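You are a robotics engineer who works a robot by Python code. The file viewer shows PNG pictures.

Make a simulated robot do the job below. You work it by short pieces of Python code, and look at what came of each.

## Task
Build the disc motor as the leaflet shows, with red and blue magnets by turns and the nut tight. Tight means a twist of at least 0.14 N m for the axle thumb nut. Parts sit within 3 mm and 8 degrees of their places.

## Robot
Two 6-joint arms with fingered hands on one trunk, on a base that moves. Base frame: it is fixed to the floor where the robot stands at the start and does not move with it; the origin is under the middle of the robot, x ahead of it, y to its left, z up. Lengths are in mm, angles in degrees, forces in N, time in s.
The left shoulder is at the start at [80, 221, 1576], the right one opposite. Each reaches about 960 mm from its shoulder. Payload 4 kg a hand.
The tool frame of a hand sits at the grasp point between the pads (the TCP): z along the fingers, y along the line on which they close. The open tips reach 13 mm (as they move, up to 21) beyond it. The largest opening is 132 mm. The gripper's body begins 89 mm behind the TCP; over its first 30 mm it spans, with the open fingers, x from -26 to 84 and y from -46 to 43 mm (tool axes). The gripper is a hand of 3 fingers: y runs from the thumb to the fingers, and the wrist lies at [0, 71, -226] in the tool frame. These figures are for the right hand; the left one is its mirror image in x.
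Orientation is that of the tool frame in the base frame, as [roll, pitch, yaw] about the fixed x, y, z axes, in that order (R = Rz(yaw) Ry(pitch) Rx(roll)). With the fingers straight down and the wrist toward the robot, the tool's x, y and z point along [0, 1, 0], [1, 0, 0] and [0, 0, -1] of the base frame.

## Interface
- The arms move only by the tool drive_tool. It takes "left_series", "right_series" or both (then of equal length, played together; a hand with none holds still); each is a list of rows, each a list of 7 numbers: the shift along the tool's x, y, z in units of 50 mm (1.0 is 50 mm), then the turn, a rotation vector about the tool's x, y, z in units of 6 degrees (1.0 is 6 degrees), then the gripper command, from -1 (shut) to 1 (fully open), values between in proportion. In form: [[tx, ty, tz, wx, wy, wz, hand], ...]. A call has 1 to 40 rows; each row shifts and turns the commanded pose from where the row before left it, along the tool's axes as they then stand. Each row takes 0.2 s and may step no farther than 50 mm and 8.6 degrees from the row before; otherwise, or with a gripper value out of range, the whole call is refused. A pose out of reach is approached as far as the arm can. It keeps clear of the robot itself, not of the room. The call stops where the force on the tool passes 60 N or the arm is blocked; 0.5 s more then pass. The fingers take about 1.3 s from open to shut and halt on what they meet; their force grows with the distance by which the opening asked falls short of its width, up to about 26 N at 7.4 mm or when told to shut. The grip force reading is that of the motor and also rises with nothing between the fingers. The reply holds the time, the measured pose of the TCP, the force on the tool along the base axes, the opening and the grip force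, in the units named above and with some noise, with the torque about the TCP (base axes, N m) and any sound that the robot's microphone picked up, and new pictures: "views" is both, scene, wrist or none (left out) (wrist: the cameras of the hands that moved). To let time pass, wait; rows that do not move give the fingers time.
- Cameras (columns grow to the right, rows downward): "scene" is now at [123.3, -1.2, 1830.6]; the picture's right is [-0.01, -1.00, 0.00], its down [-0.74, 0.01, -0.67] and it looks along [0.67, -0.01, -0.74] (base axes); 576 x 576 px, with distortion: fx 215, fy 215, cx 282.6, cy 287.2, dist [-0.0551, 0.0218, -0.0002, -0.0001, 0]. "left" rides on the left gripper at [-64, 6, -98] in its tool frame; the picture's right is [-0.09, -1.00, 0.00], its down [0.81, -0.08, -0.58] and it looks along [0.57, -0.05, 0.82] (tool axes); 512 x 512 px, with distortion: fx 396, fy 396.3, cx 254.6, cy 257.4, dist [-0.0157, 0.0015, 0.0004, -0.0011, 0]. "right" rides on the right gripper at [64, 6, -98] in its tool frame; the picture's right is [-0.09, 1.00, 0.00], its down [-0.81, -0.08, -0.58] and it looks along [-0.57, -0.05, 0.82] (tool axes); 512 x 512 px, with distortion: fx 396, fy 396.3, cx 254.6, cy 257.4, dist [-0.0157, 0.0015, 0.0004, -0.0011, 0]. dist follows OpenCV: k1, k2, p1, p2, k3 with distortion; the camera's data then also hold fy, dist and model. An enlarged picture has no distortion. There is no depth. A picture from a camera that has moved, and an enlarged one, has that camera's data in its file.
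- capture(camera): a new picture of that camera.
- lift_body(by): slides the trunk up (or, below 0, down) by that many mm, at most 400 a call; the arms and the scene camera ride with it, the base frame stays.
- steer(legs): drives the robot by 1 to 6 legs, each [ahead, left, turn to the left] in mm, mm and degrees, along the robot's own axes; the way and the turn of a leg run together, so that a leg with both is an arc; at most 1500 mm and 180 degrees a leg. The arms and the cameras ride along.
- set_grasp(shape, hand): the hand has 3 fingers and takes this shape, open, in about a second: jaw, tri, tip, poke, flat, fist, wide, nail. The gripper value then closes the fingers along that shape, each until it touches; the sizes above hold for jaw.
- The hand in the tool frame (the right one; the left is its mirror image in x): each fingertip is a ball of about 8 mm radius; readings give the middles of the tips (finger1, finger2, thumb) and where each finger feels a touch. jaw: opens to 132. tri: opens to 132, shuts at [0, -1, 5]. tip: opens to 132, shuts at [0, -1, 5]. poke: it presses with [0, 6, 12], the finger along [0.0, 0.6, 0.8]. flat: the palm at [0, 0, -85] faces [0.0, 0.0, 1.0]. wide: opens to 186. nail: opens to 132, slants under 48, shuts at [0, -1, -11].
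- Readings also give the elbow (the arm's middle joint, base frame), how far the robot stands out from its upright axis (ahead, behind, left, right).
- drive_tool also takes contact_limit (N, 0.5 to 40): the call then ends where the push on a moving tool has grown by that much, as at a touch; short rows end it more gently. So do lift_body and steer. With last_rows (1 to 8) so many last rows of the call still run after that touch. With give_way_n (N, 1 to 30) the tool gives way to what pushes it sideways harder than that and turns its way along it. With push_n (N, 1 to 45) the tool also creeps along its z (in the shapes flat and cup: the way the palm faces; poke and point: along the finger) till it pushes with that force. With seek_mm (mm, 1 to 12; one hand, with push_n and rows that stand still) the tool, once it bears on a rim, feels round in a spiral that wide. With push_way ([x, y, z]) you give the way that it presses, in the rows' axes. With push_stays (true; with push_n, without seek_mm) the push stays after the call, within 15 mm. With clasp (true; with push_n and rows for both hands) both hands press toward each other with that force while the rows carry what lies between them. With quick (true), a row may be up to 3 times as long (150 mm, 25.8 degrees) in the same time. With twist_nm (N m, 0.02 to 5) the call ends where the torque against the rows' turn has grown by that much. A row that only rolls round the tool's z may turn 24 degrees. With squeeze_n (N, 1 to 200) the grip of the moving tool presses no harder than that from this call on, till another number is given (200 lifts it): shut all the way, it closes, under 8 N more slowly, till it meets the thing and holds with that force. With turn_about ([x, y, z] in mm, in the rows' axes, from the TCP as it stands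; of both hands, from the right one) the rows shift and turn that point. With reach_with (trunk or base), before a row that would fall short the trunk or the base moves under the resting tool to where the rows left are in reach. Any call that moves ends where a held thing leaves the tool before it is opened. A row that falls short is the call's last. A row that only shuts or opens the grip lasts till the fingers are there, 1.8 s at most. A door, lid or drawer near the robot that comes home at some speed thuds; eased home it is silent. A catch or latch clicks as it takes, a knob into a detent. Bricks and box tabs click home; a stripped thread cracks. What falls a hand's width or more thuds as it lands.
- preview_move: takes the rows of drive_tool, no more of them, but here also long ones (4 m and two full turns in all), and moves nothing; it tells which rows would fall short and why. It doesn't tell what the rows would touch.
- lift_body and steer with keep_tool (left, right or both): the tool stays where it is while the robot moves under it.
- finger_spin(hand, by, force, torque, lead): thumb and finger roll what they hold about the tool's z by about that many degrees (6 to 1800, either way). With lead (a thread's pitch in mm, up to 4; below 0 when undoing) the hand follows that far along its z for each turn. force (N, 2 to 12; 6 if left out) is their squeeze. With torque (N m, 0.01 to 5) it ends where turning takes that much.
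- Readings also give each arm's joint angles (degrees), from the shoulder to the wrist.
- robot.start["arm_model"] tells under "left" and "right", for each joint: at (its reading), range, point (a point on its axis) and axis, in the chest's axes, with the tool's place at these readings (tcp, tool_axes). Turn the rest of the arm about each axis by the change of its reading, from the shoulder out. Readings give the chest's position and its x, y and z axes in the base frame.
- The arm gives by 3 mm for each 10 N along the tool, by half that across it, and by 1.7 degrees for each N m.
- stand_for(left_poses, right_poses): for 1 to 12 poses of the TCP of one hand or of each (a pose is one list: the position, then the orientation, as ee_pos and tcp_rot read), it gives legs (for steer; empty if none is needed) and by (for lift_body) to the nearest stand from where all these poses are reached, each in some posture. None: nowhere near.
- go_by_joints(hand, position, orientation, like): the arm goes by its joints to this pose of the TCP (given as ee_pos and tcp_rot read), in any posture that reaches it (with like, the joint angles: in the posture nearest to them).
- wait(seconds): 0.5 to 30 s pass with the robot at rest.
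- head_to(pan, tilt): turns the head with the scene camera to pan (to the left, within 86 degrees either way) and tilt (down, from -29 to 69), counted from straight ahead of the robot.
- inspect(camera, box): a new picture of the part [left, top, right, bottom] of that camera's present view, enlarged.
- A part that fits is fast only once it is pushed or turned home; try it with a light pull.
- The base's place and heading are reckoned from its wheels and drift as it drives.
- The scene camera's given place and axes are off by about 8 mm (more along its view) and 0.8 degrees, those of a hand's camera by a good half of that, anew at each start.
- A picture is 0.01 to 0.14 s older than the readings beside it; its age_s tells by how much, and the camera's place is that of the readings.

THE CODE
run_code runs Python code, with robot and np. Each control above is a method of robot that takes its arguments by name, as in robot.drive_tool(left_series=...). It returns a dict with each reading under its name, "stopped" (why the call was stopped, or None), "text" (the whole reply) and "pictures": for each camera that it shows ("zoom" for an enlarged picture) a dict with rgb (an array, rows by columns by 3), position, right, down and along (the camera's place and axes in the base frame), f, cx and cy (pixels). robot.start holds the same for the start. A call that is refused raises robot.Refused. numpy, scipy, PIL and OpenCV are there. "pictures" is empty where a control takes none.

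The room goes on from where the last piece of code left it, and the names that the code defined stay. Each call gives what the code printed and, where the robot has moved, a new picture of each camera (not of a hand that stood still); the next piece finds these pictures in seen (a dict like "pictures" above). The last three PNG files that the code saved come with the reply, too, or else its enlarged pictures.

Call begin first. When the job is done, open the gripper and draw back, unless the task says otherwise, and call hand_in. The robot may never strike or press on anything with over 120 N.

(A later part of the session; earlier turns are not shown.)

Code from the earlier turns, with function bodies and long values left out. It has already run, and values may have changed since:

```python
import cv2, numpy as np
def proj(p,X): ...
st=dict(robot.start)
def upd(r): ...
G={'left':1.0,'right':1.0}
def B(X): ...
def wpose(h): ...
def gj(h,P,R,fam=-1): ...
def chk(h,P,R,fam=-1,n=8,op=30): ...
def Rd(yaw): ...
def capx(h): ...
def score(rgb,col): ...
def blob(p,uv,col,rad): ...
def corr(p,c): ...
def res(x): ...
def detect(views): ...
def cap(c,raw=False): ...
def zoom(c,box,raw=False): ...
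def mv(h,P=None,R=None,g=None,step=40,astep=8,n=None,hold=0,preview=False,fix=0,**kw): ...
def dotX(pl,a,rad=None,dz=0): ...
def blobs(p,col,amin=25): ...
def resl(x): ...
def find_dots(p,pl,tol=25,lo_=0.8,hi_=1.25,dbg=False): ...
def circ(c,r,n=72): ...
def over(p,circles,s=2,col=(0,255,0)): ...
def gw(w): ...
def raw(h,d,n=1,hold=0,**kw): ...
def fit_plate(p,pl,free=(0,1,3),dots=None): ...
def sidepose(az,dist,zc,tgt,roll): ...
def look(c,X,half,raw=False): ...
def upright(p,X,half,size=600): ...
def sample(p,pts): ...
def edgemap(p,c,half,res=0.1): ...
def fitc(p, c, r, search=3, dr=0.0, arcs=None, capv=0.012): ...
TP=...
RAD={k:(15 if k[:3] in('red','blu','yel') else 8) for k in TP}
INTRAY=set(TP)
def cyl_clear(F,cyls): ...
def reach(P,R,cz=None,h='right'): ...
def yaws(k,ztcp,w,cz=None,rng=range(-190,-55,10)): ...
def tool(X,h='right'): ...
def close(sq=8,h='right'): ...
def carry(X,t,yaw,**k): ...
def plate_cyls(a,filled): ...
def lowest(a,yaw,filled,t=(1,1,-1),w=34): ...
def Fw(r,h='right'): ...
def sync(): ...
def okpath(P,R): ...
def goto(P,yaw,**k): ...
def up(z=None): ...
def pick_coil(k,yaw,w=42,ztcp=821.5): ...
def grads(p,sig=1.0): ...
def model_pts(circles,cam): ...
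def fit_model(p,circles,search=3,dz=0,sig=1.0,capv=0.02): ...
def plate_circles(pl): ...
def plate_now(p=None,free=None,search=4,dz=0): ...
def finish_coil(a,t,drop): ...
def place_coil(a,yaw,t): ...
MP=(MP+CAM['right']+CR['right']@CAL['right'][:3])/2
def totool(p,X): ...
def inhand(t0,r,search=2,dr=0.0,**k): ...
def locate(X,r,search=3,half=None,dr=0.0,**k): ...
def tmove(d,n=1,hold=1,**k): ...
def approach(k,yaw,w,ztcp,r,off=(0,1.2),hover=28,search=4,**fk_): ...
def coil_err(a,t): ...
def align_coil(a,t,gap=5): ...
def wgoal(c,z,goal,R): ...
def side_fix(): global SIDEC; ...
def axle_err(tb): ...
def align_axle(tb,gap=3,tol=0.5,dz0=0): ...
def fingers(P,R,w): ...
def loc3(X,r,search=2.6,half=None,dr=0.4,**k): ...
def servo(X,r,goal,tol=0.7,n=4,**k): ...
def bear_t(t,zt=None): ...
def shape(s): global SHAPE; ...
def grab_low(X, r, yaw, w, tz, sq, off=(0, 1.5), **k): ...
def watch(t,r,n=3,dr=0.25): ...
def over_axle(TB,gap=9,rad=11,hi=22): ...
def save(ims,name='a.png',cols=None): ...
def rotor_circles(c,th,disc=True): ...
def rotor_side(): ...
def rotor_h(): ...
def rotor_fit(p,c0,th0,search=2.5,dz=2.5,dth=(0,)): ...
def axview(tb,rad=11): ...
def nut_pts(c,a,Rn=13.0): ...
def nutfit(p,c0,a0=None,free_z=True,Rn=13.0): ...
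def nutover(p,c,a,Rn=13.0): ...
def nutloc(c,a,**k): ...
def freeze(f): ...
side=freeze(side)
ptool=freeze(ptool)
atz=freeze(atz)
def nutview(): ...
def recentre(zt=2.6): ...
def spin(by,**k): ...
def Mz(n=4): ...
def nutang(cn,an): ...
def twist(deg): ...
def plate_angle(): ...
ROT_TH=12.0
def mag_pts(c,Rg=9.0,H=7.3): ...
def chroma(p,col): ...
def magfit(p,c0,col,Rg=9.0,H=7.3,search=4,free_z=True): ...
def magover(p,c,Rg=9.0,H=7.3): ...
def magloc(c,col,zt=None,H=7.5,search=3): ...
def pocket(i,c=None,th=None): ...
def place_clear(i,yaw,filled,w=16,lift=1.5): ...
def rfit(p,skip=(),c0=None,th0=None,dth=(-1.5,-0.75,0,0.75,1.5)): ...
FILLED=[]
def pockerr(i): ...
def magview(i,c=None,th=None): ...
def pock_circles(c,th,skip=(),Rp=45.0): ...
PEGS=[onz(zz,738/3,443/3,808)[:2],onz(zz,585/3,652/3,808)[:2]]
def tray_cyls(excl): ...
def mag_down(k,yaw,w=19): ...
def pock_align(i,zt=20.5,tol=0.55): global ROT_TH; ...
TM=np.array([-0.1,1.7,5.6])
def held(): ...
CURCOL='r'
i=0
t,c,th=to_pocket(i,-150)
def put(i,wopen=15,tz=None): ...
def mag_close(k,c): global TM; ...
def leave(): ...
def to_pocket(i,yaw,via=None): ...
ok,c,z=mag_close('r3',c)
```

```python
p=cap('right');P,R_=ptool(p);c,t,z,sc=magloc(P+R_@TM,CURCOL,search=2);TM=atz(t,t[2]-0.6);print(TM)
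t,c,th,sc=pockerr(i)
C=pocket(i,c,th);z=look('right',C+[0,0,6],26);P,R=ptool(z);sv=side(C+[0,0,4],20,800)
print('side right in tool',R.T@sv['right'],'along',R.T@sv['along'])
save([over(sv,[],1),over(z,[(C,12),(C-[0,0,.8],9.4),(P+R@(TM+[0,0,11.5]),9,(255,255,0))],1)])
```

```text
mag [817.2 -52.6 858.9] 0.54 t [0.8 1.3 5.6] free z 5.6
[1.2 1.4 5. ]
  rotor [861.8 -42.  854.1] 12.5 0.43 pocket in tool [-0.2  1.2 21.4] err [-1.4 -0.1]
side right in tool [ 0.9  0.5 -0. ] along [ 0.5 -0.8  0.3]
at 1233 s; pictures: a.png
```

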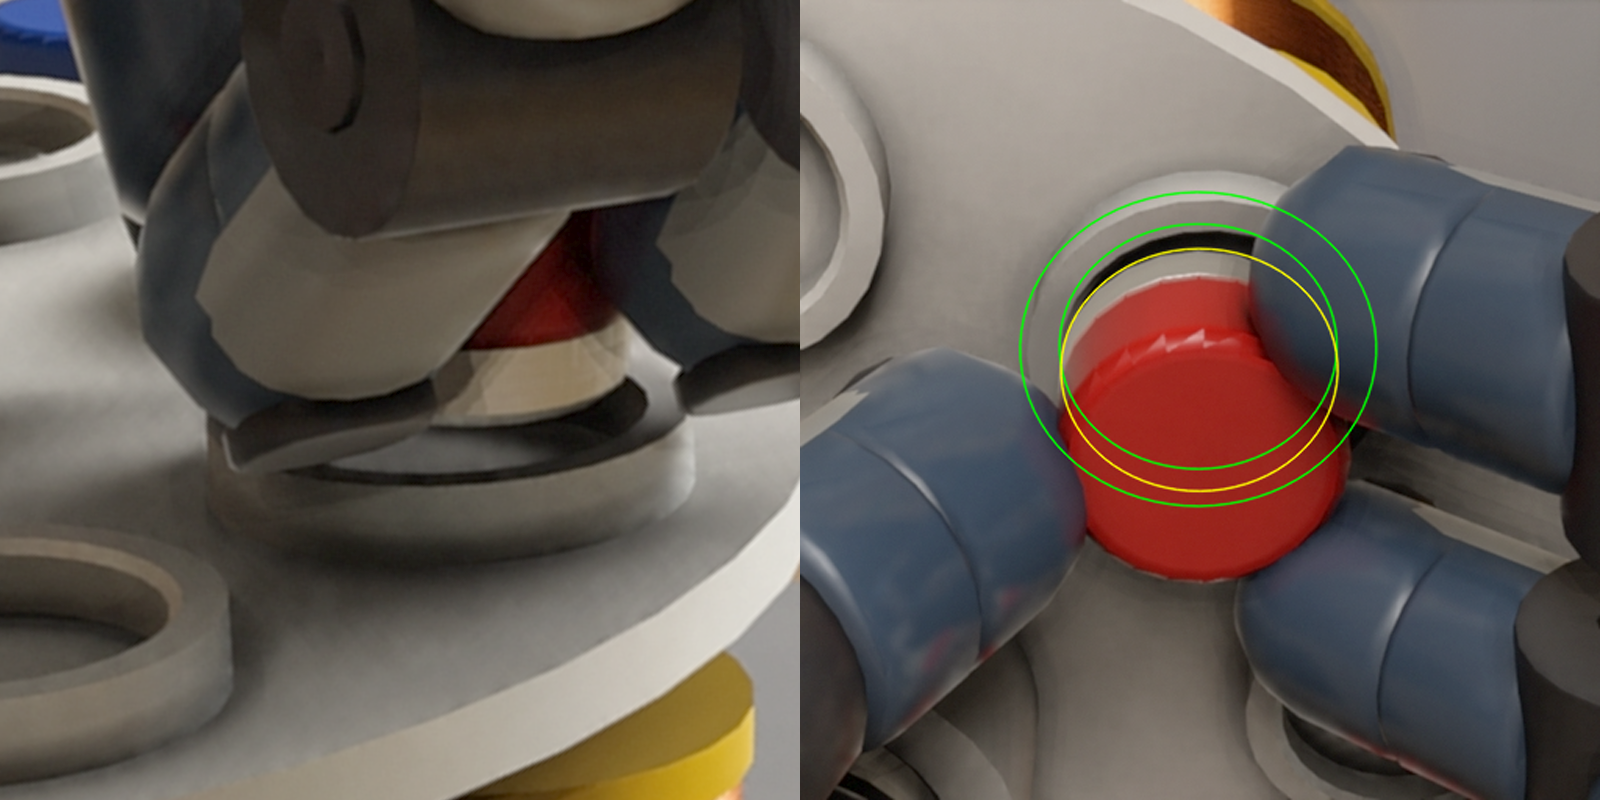

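```python
def put(i,d=7.5,wopen=15,dx=0,dy=0):
    r=tmove([dx,dy,d],n=max(4,int(d*1.4)),hold=1,contact_limit=1.5);print('put',bool(r['stopped']),Fw(r),r['right_grip_width'],r.get('right_touch'))
    C=pocket(i);z0=look('right',C+[0,0,6],22)
    r=mv('right',g=gw(wopen),n=1,hold=2);print(' open',r['right_grip_width'],r.get('sound'),r.get('right_touch'),Fw(r))
    tmove([0,0,-14],n=3,hold=1);FILLED.append(i)
    z=look('right',C+[0,0,6],22);sv=side(C+[0,0,4],20,512)
    save([over(z0,[],1),over(sv,[],1),over(z,[],1)])
put(4,d=5)
```

```text
put False [0.2 1.2 0.3] 8.7 [[8.4, 9.0, 4.5], [-5.8, 8.2, 8.6], [0.8, -6.3, 4.0]]
 open 13.7 None None [ 0.1 -0.   0.1]
at 1238 s; pictures: scene, right, a.png
```

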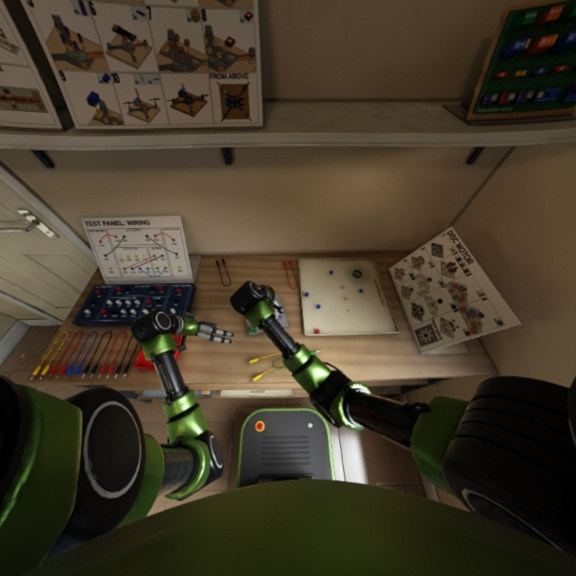

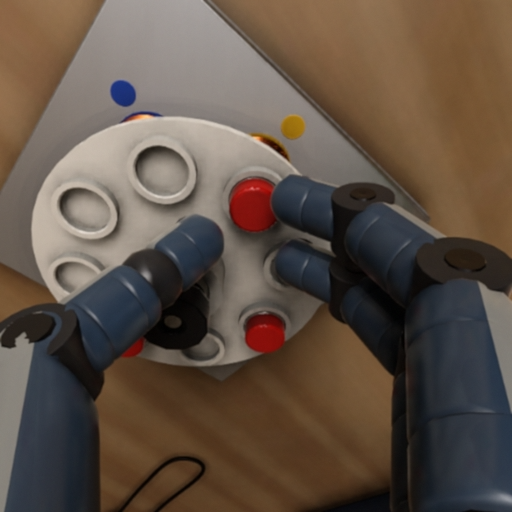

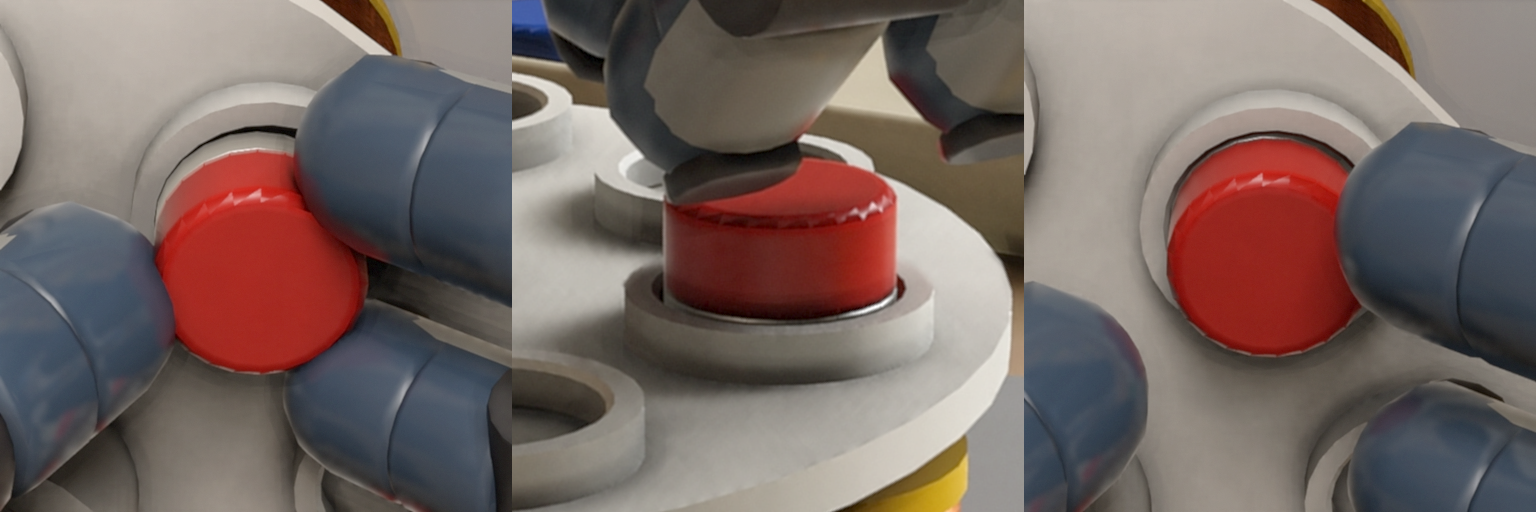

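```python
raw('right',[0,0,55],n=3);X=np.array(TP['r4'])
goto(X+[10,0,100],-125);goto(X+[5,0,45],-125,hold=3)
c,t,z,sc=magloc(X,'r',search=5);TP['r4']=[c[0],c[1],814]
z=look('right',c,45)
ln=lambda p,a,b,im:cv2.line(im,*[tuple(np.round(q).astype(int)*1) for q in proj(p,[a,b])*2],(0,255,255),1)
im=over(z,[(c,9)],2);ln(z,[757,-210,817],[757,-290,817],im);ln(z,[760,-210,802],[760,-290,802],im)
save([im,over(side(c,30,1024),[],1)])
```

```text
mag [ 775.5 -250.   812.4] 0.72 t [ 0.4  0.5 45. ] free z 45.0
at 1242 s; pictures: scene, right, a.png
```

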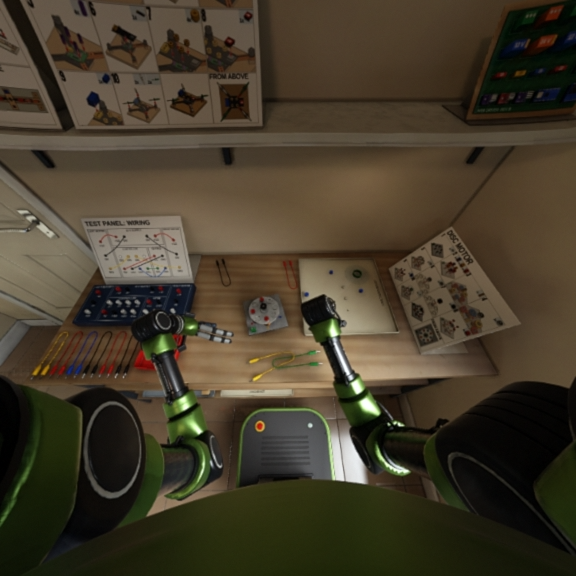

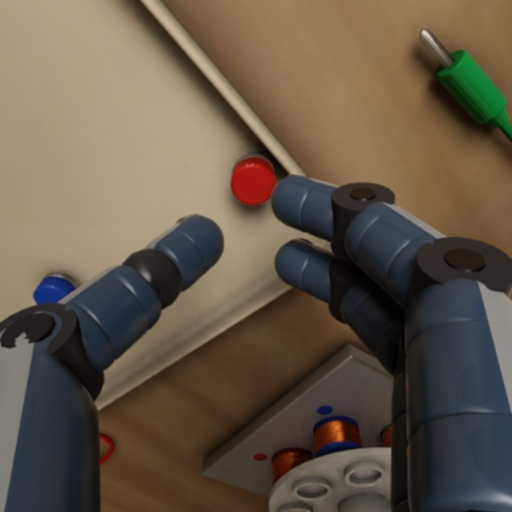

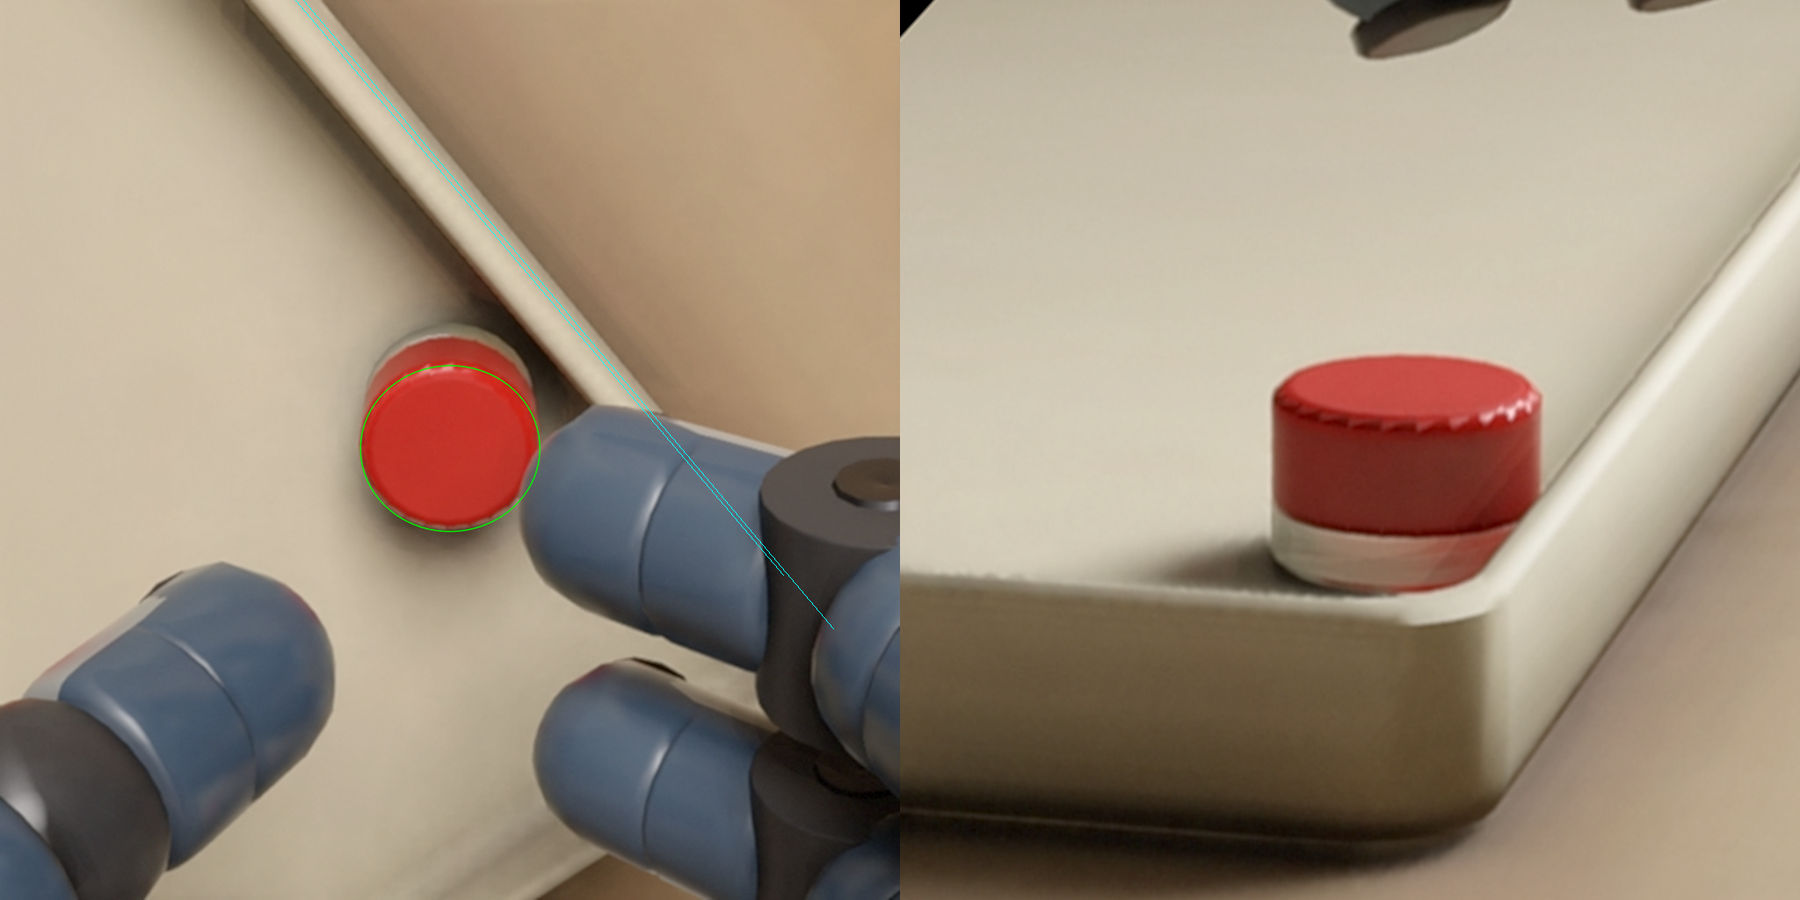

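```python
zA=z;cM=c.copy()
R=Rd(-155);mv('right',g=gw(50),n=1,hold=1);F1=np.array([12,33,5.]);print(st['right_fingertips'])
Ptar=np.array([771.5,-228,813.5])-R@F1;print(Ptar,reach(Ptar,R),chk('right',Ptar+[0,0,30],R))
goto(Ptar+[0,0,30],R,hold=3)
c,t,zz,sc=magloc(cM,'r',search=4)
zB=look('right',c,45)
def rimlines(p,s=2):
    im=over(p,[],s)
    for x,zr,col in((761,812.5,(0,255,255)),(757,812.5,(255,0,255))):
        q=(proj(p,[[x,-205,zr],[x,-295,zr]])+0.5)*s;cv2.line(im,tuple(np.round(q[0]).astype(int)),tuple(np.round(q[1]).astype(int)),col,1)
    return im
save([rimlines(zA),rimlines(zB)])
```

```text
[[11.6, 33.3, 6.2], [-12.5, 33.1, 5.4], [-0.3, -34.1, 3.7]]
[ 796.3 -252.8  818.5] [ -22.7    3.3    0.   102.1  -40.7 -100.2 -102.2] [[115, -34, -91, -126], [114, -36, -93, -123], [113, -37, -94, -120], [111, -38, -96, -117], [110, -39, -98, -114], [109, -40, -100, -111], [107, -41, -102, -108], [106, -41, -104, -105]]
  mag [ 775.4 -252.   812.9] 0.77 t [19.6 10.2 35.8] free z 35.8
at 1245 s; pictures: scene, right, a.png
```

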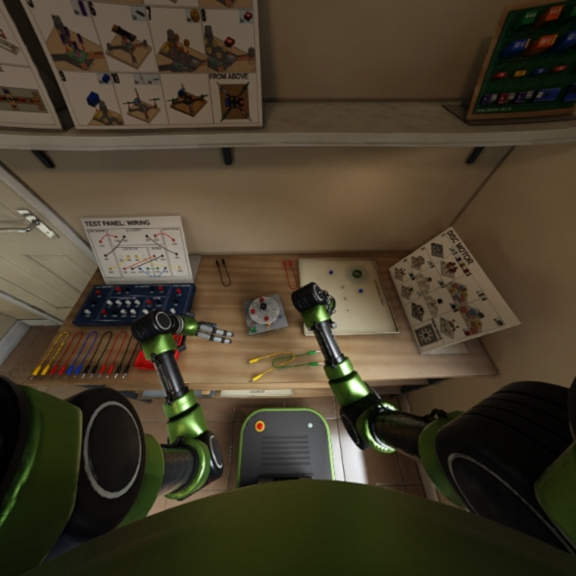

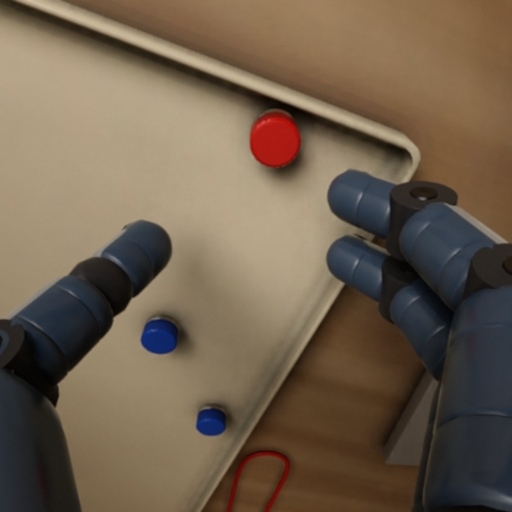

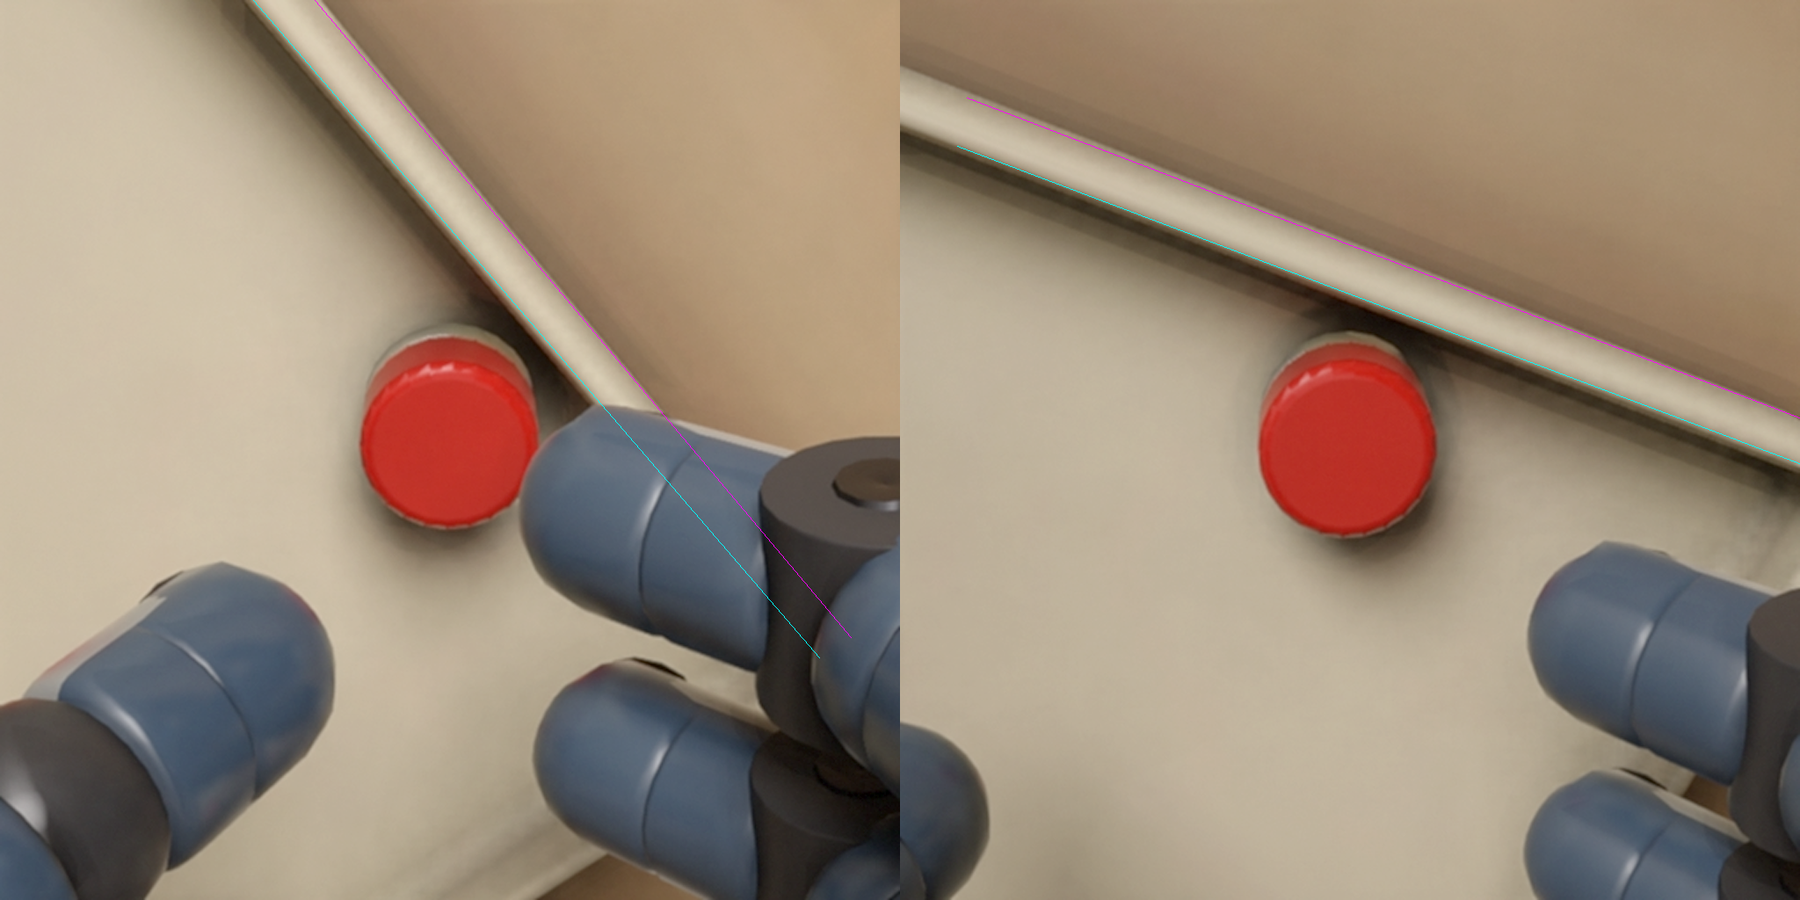

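```python
P,R=wpose('right');d=(c+[-3,21,0])-(P+R@F1);d[2]=0;print(d)
raw('right',d+[0,0,-15],n=2,hold=2)
c,t,zz,sc=magloc(c,'r',search=3)
r=tmove([0,0,t[2]-7.5],n=8,hold=1,contact_limit=1.5);print(r['stopped'],r.get('right_touch'),Fw(r))
c,t,zz,sc=magloc(c,'r',search=3);P,R=ptool(zz);print('f1',P+R@F1)
save([rimlines(look('right',c,45),1),over(side(c,35,600),[],1)])
```

```text
[-0.4 -4.1  0. ]
  mag [ 775.9 -251.9  812.3] 0.79 t [19.5 12.6 22. ] free z 22.0
None None [ 0.1  0.2 -0.4]
  mag [ 775.3 -250.6  813. ] 0.8 t [18.  13.2  6.2] free z 6.2
f1 [ 772.4 -230.2  814.2]
at 1248 s; pictures: scene, right, a.png
```

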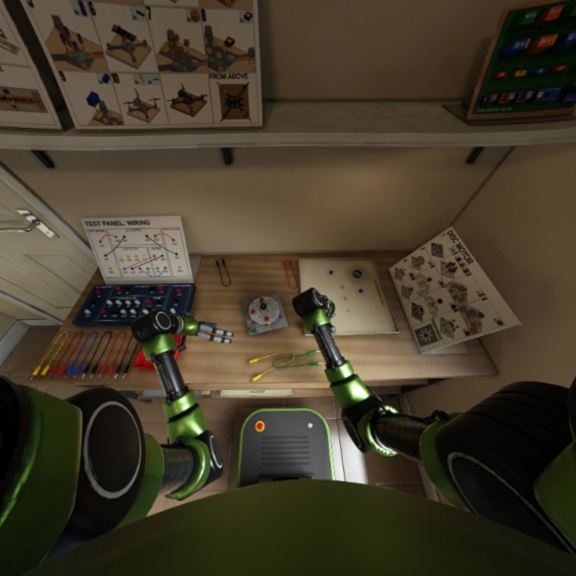

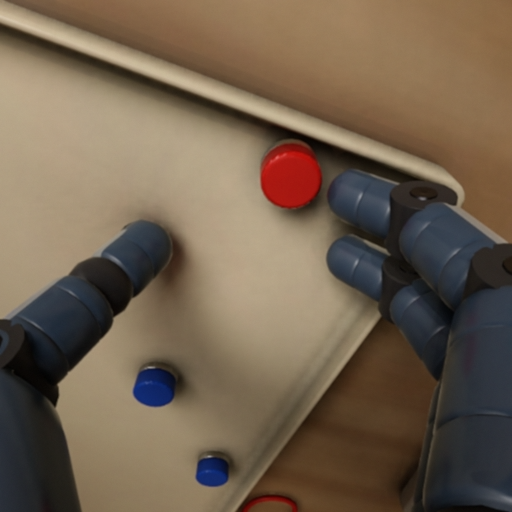

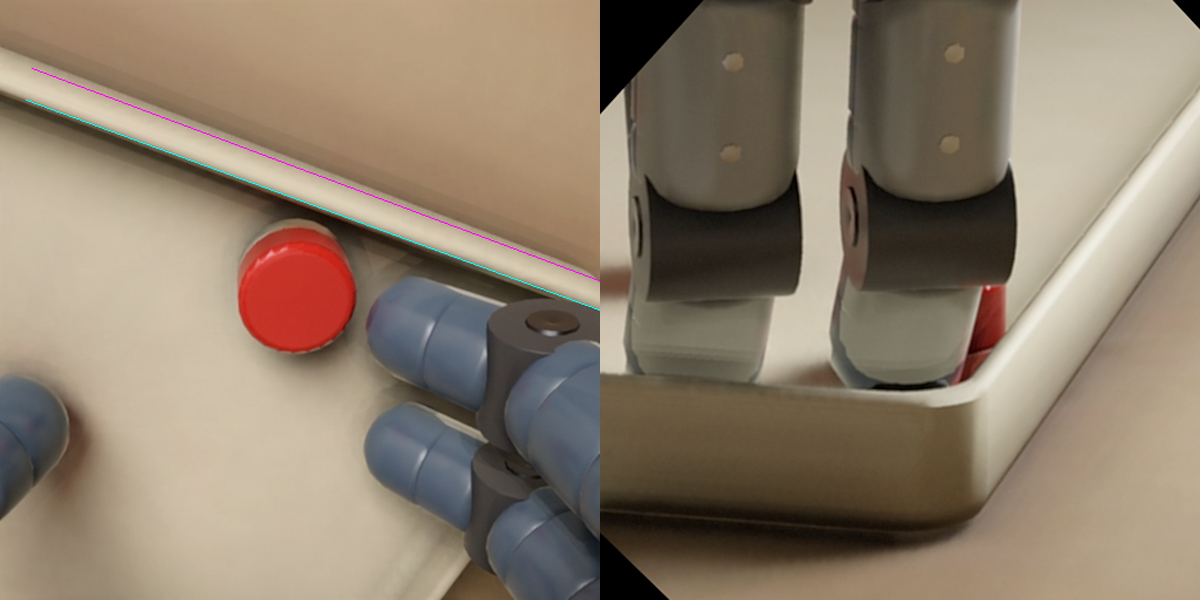

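```python
def push_steps(c,col,goal_ang,stop,n=10,lim=(-90,0),step=6,tip=F1):
    for k in range(n):
        c,t,zz,sc=magloc(c,col,search=4);P,R=ptool(zz);f=P+R@tip;v=(c-f)[:2];an=np.degrees(np.arctan2(v[1],v[0]));print('   normal',round(an,1),'dist',round(np.linalg.norm(v),1))
        assert sc>0.45
        if stop(c): break
        ad=np.radians(np.clip(an+np.clip(1.0*(an-goal_ang),-25,25),*lim));d=step*np.array([np.cos(ad),np.sin(ad),0])
        d[2]=-(t[2]-6.8)*0.7
        r=raw('right',d,n=3,hold=1,contact_limit=2.5)
        if r['stopped']: print('STOP',r.get('right_touch'),Fw(r));break
        c=c+np.r_[v/np.linalg.norm(v),0]*max(0,step-max(0,np.linalg.norm(v)-17))
    return c
raw('right',[-1.2,-2,0],hold=1,contact_limit=1.5)
c=push_steps(c,'r',-50,lambda c:c[0]>795,n=12)
save([rimlines(look('right',c,45),1),over(side(c,35,600),[],1)])
```

```text
mag [ 775.1 -252.6  814.1] 0.75 t [15.7 15.2  6.6] free z 6.6
   normal -76.4 dist 18.2
  mag [ 775.3 -256.8  813.6] 0.76 t [14.8 15.6  5.6] free z 5.6
   normal -74.0 dist 17.6
  mag [ 778.  -262.4  811.8] 0.78 t [14.6 15.7  6.4] free z 6.4
   normal -73.5 dist 17.5
  mag [ 777.3 -268.   812.9] 0.79 t [13.7 15.6  7.4] free z 7.4
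   normal -70.6 dist 17.5
  mag [ 778.3 -275.   813.4] 0.8 t [13.3 15.6  6.5] free z 6.5
   normal -69.1 dist 17.5
  mag [ 779.  -279.3  814.1] 0.69 t [12.  15.6  7.3] free z 7.3
   normal -65.0 dist 17.4
  mag [ 779.9 -284.8  811.9] 0.8 t [11.2 15.4  7.5] free z 7.5
   normal -62.4 dist 17.6
  mag [ 782.5 -291.7  813.3] 0.8 t [10.8 15.4  6.4] free z 6.4
   normal -61.1 dist 17.6
  mag [ 784.6 -296.7  811.5] 0.78 t [10.5 15.4  7.1] free z 7.1
   normal -60.1 dist 17.7
  mag [ 787.  -302.3  814. ] 0.76 t [10.  15.2  5.5] free z 5.5
   normal -58.5 dist 17.9
  mag [ 789.6 -307.   814.3] 0.63 t [10.1 15.5  6.4] free z 6.4
   normal -58.8 dist 17.6
  mag [ 791.7 -313.4  814.1] 0.58 t [10.  15.8  6.7] free z 6.7
   normal -58.3 dist 17.4
at 1263 s; pictures: scene, right, a.png
```

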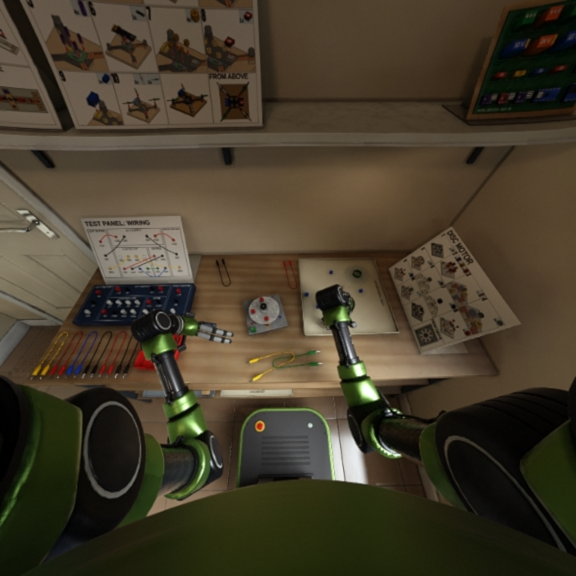

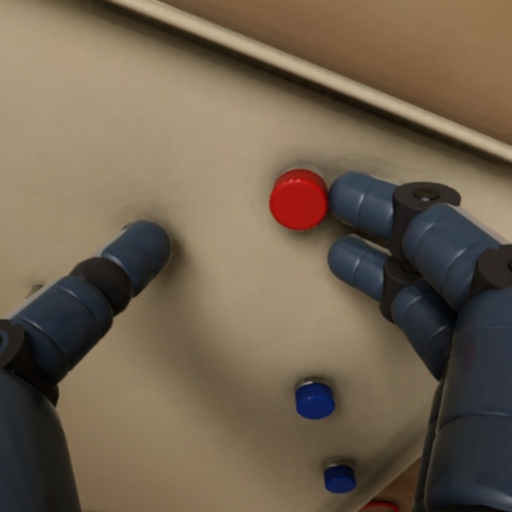

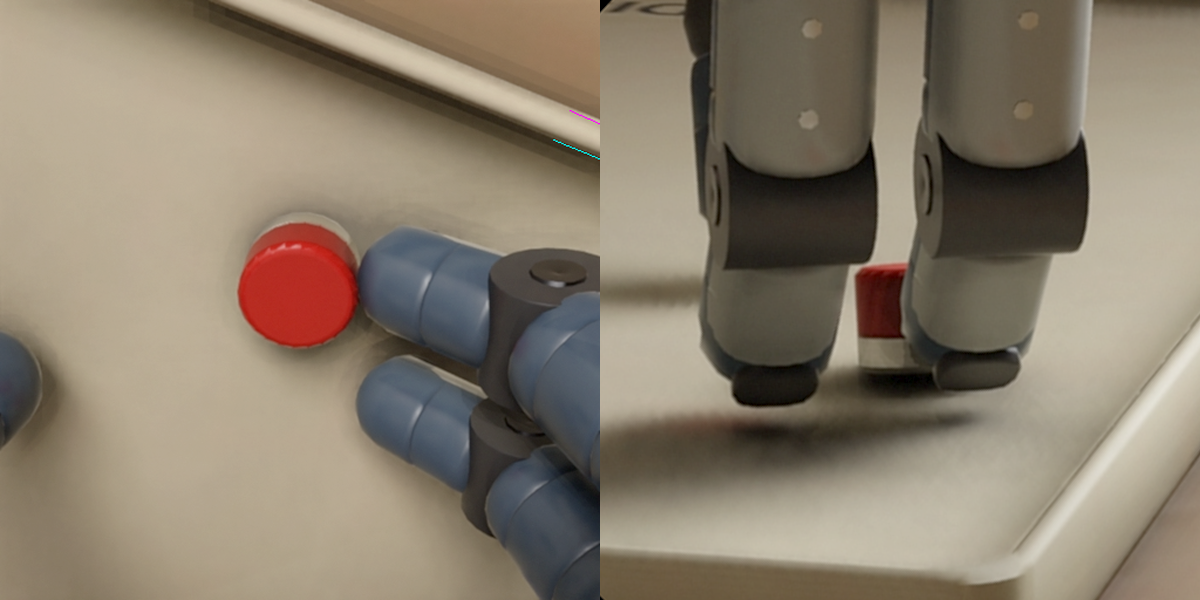

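```python
r=tmove([0,6,0],n=8,hold=2);print(r.get('sound'))
c,t,zz,sc=magloc(c,'r',search=4)
save([magover(zz,c,H=7.5),over(side(c,25,600),[],1)])
TP['r4']=[c[0],c[1],814]
def tray_cyls(excl):
    c={k:(*TP[k],RAD[k]) for k in INTRAY if k!=excl}
    if 'cover' in c: c['cdisc']=(*TP['cover'][:2],805,60)
    for i,(x,y) in enumerate(PEGS):c['peg%d'%i]=(x,y,808,7);c['pin%d'%i]=(x,y,813,2.5)
    c['pin']=(866,-396,815,3)
    for t in np.linspace(0,1,160):
        for j,(x,y) in enumerate([(757+400*t,-200),(757+400*t,-581),(759,-199-384*t),(1157,-199-384*t)]): c['rim%d'%j+'_%.3f'%t]=(x,y,814,2)
    return c
print([(y[0],y[1],y[2][:4]) for y in yaws('r4',818,19,rng=range(-190,-55,5))])
```

```text
None
  mag [ 794.8 -317.4  812.8] 0.77 t [ 9.6 10.8  8.3] free z 8.3
[(-170, 8.4, 'rim2'), (-165, 6.1, 'rim2'), (-160, 4.2, 'rim2'), (-155, 2.7, 'rim2'), (-150, 1.3, 'rim2'), (-145, 0.1, 'rim2'), (-140, -0.9, 'rim2'), (-135, -1.6, 'rim2'), (-130, -2.1, 'rim2'), (-125, -2.4, 'rim2'), (-120, -2.7, 'rim2'), (-115, -2.8, 'rim2'), (-110, -2.7, 'rim2'), (-105, -2.5, 'rim2'), (-100, -2.4, 'rim2'), (-95, -2.2, 'rim2')]
at 1265 s; pictures: scene, right, a.png
```

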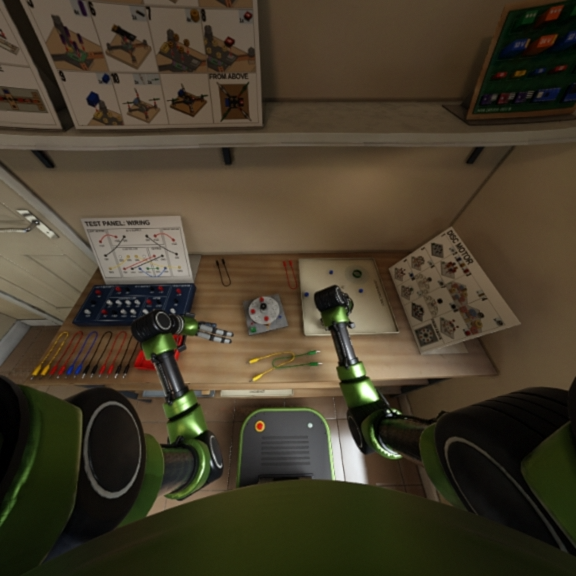

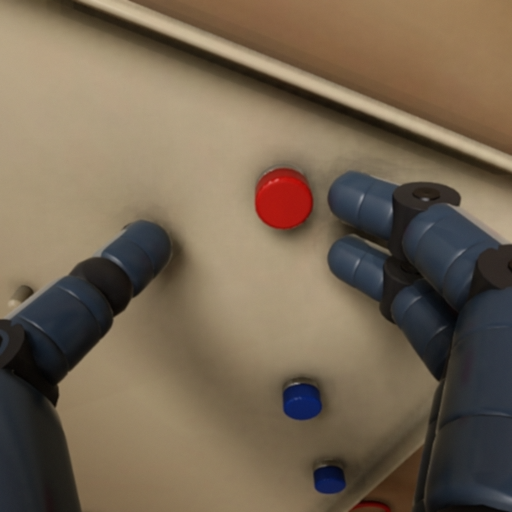

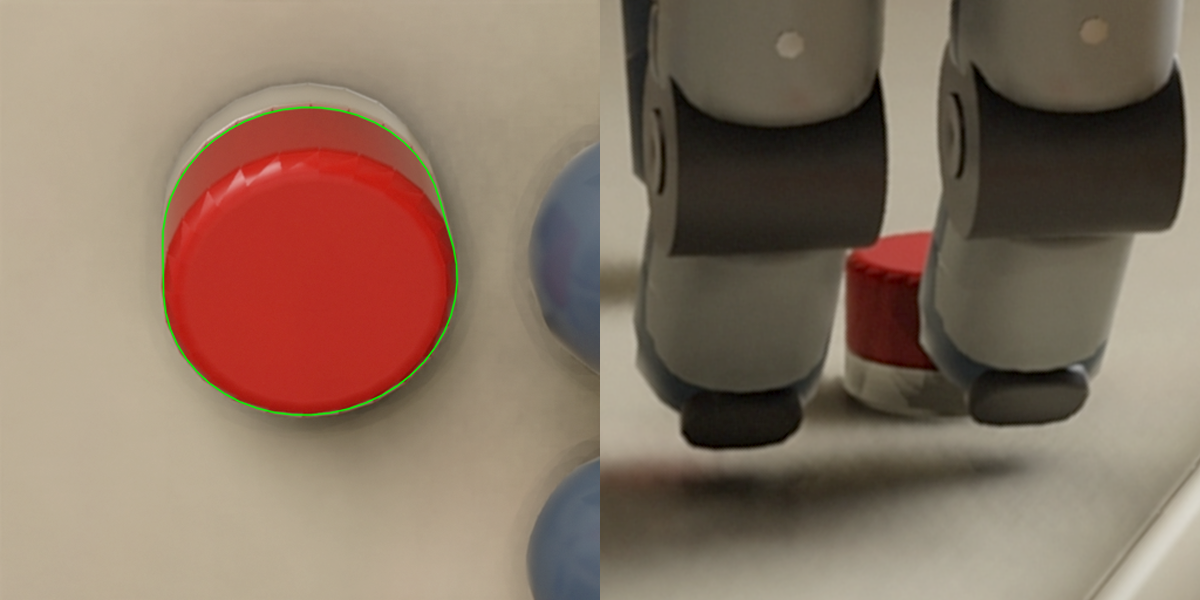

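```python
def mag_close(k,c):
    global TM
    col=k[0];G['right']=-1
    r=upd(robot.drive_tool(right_series=[[0,0,0,0,0,0,-1]]*2,squeeze_n=3,push_n=1.5));print('closed',r['stopped'],r['right_grip_width'],r['right_finger_force'],r.get('right_touch'))
    raw('right',[0,0,6],n=3,hold=1);t=np.array([-0.3,1,5.6]);ts=[]
    for i in range(2):
        r=upd(robot.wait(seconds=1+i));p=cap('right');P,R=ptool(p);c,t,z,sc=magloc(P+R@t,col,search=2);ts.append(t);print('  w',r['right_grip_width'],r['right_finger_force'],r.get('right_touch'))
    TM=atz(t,t[2]-0.6)
    ok=5<r['right_grip_width']<12.5 and TM[2]<6.5 and np.linalg.norm(atz(ts[0],5)-atz(ts[1],5))<0.3 and c[2]>815.5;print('TM',TM,ok);return ok,c,z
raw('right',[0,0,25],n=3)
c,t,z=mag_down('r4',-162,w=19);im0=magover(z,c,H=7.5);save([im0])
assert abs(t[2]-5.6)<0.9 and np.hypot(t[0],t[1]-2)<1.5
ok,c,z=mag_close('r4',c);save([im0,magover(z,c,H=7.5)])
print([(yaw,place_clear(6,yaw,[],lift=3)[0]) for yaw in range(-115,-80,5)])
```

```text
mag [ 792.6 -317.6  813.1] 0.65 t [ 1.3  1.1 31.1] free z 31.1
  mag [ 793.9 -317.1  812.6] 0.62 t [ 0.1  4.2 19.1] free z 19.1
  mag [ 793.8 -315.8  812.5] 0.66 t [-0.6  2.4 18.8] free z 18.8
  mag [ 794.3 -316.4  812.9] 0.74 t [-0.9  1.3 10. ] free z 10.0
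floor True None
  mag [ 795.3 -317.9  812.6] 0.7 t [-0.8  1.6  5.3] free z 5.3
closed None 12.2 3.4 [[6.3, 7.8, 4.6], [-7.1, 9.4, 5.6], [0.0, -6.7, 4.9]]
  mag [ 796.  -319.1  818.4] 0.59 t [-1.1  0.6  5.4] free z 5.4
  w 11.9 3.4 [[6.5, 8.3, 5.7], [-5.6, 7.2, 4.5], [-0.2, -6.6, 4.0]]
  mag [ 796.2 -319.4  817.7] 0.59 t [-1.3  0.3  6. ] free z 6.0
  w 10.7 3.4 [[7.0, 6.8, 4.8], [-6.0, 8.5, 4.5], [0.5, -7.2, 3.8]]
TM [-0.9  0.3  5.4] False
[(-115, (-1.7, 'hub')), (-110, (-0.1, 'hub')), (-105, (1.5, 'hub')), (-100, (3.2, 'hub')), (-95, (3.8, 'p5')), (-90, (2.9, 'p5')), (-85, (2.2, 'p5'))]
at 1281 s; pictures: scene, right, a.png
```

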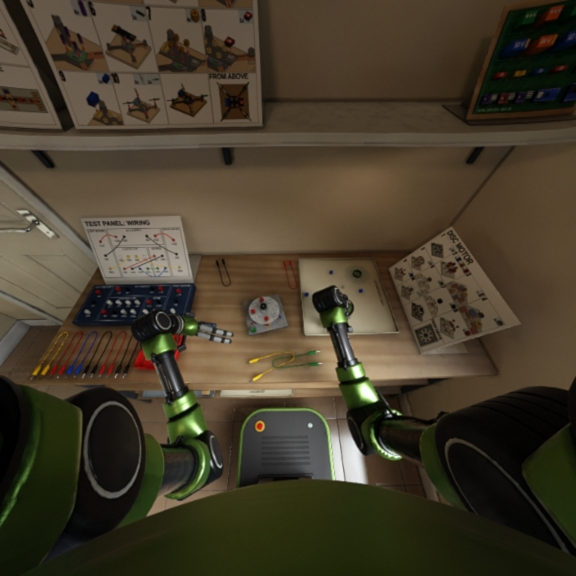

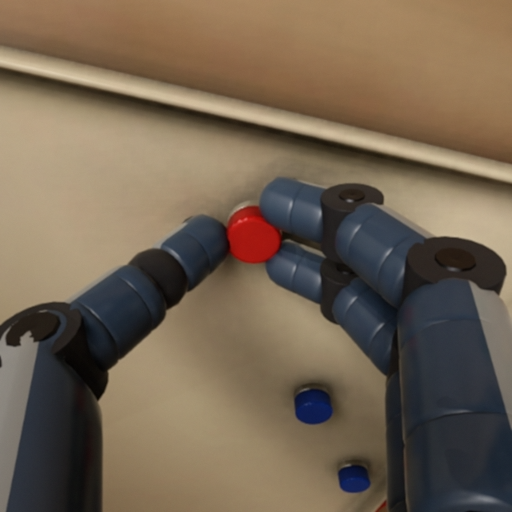

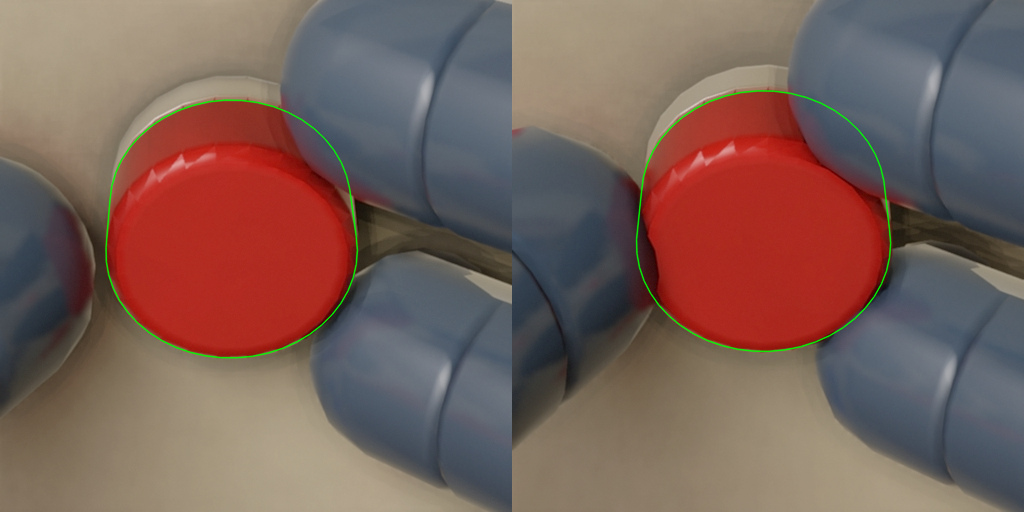

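```python
t=TM.copy()
for n in range(2):
    r=upd(robot.wait(seconds=2));p=cap('right');P,R=ptool(p);c,t,z,sc=magloc(P+R@t,'r',search=2);print('  w',r['right_grip_width'],atz(t,5),r.get('right_touch'))
assert r['right_grip_width']>7
TM=atz(t,4.8);INTRAY.discard('r4')
def pock_align(i,zt=20.5,tol=0.55):
    global ROT_TH
    for n in range(5):
        t,c,th,sc=pockerr(i);assert sc>0.38;ROT_TH=th
        e=t-[TM[0]+0.3,TM[1],zt]
        if np.hypot(e[0],e[1])<tol and abs(e[2])<1.6 or n==4: break
        tmove([e[0],e[1],e[2] if abs(e[2])>1.0 else 0],n=1+int(abs(e[2])/4),hold=3)
    return t,c,th
def magview(i,c=None,th=None):
    C=pocket(i,c,th);z=look('right',C+[0,0,6],26);P,R=ptool(z);sv=side(C+[0,0,4],20,800)
    print('side right in tool',R.T@sv['right'],'along',R.T@sv['along'])
    save([over(sv,[],1),over(z,[(C,12),(C-[0,0,.8],9.4),(P+R@(TM+[0,0,11.5]),9,(255,255,0))],1)])
i=6;t,c,th=to_pocket(i,-96);magview(i,c,th)
```

```text
mag [ 796.2 -319.4  817.8] 0.59 t [-1.2  0.3  5.9] free z 5.9
  w 10.7 [-0.6  0.3  5. ] [[7.6, 7.1, 5.6], [-5.8, 8.6, 4.6], [0.2, -7.0, 4.8]]
  mag [ 796.  -319.2  817.9] 0.6 t [-1.1  0.5  5.8] free z 5.8
  w 10.3 [-0.6  0.5  5. ] [[6.8, 8.1, 4.3], [-5.9, 8.6, 5.6], [-0.6, -7.5, 4.6]]
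  mag [867.7 -85.4 863.9] 0.53 t [-1.1  0.5  5.6] free z 5.6
[-0.5  0.5  4.8]
  rotor [859.7 -41.  853.6] 13.3 0.31 pocket in tool [-1.9 -1.8 26.9] err [-1.4 -2.3]
Traceback (most recent call last):
  File "code187", line 18, in <module>
    i=6;t,c,th=to_pocket(i,-96);magview(i,c,th)
               ~~~~~~~~~^^^^^^^
  File "code178", line 8, in to_pocket
    return pock_align(i,zt=15.5+TM[2])
  File "code187", line 9, in pock_align
    t,c,th,sc=pockerr(i);assert sc>0.38;ROT_TH=th
                                ^^^^^^^
AssertionError
at 1293 s; pictures: scene, right, 1912_zoom.png, 1916_zoom.png, 1923_zoom.png
```

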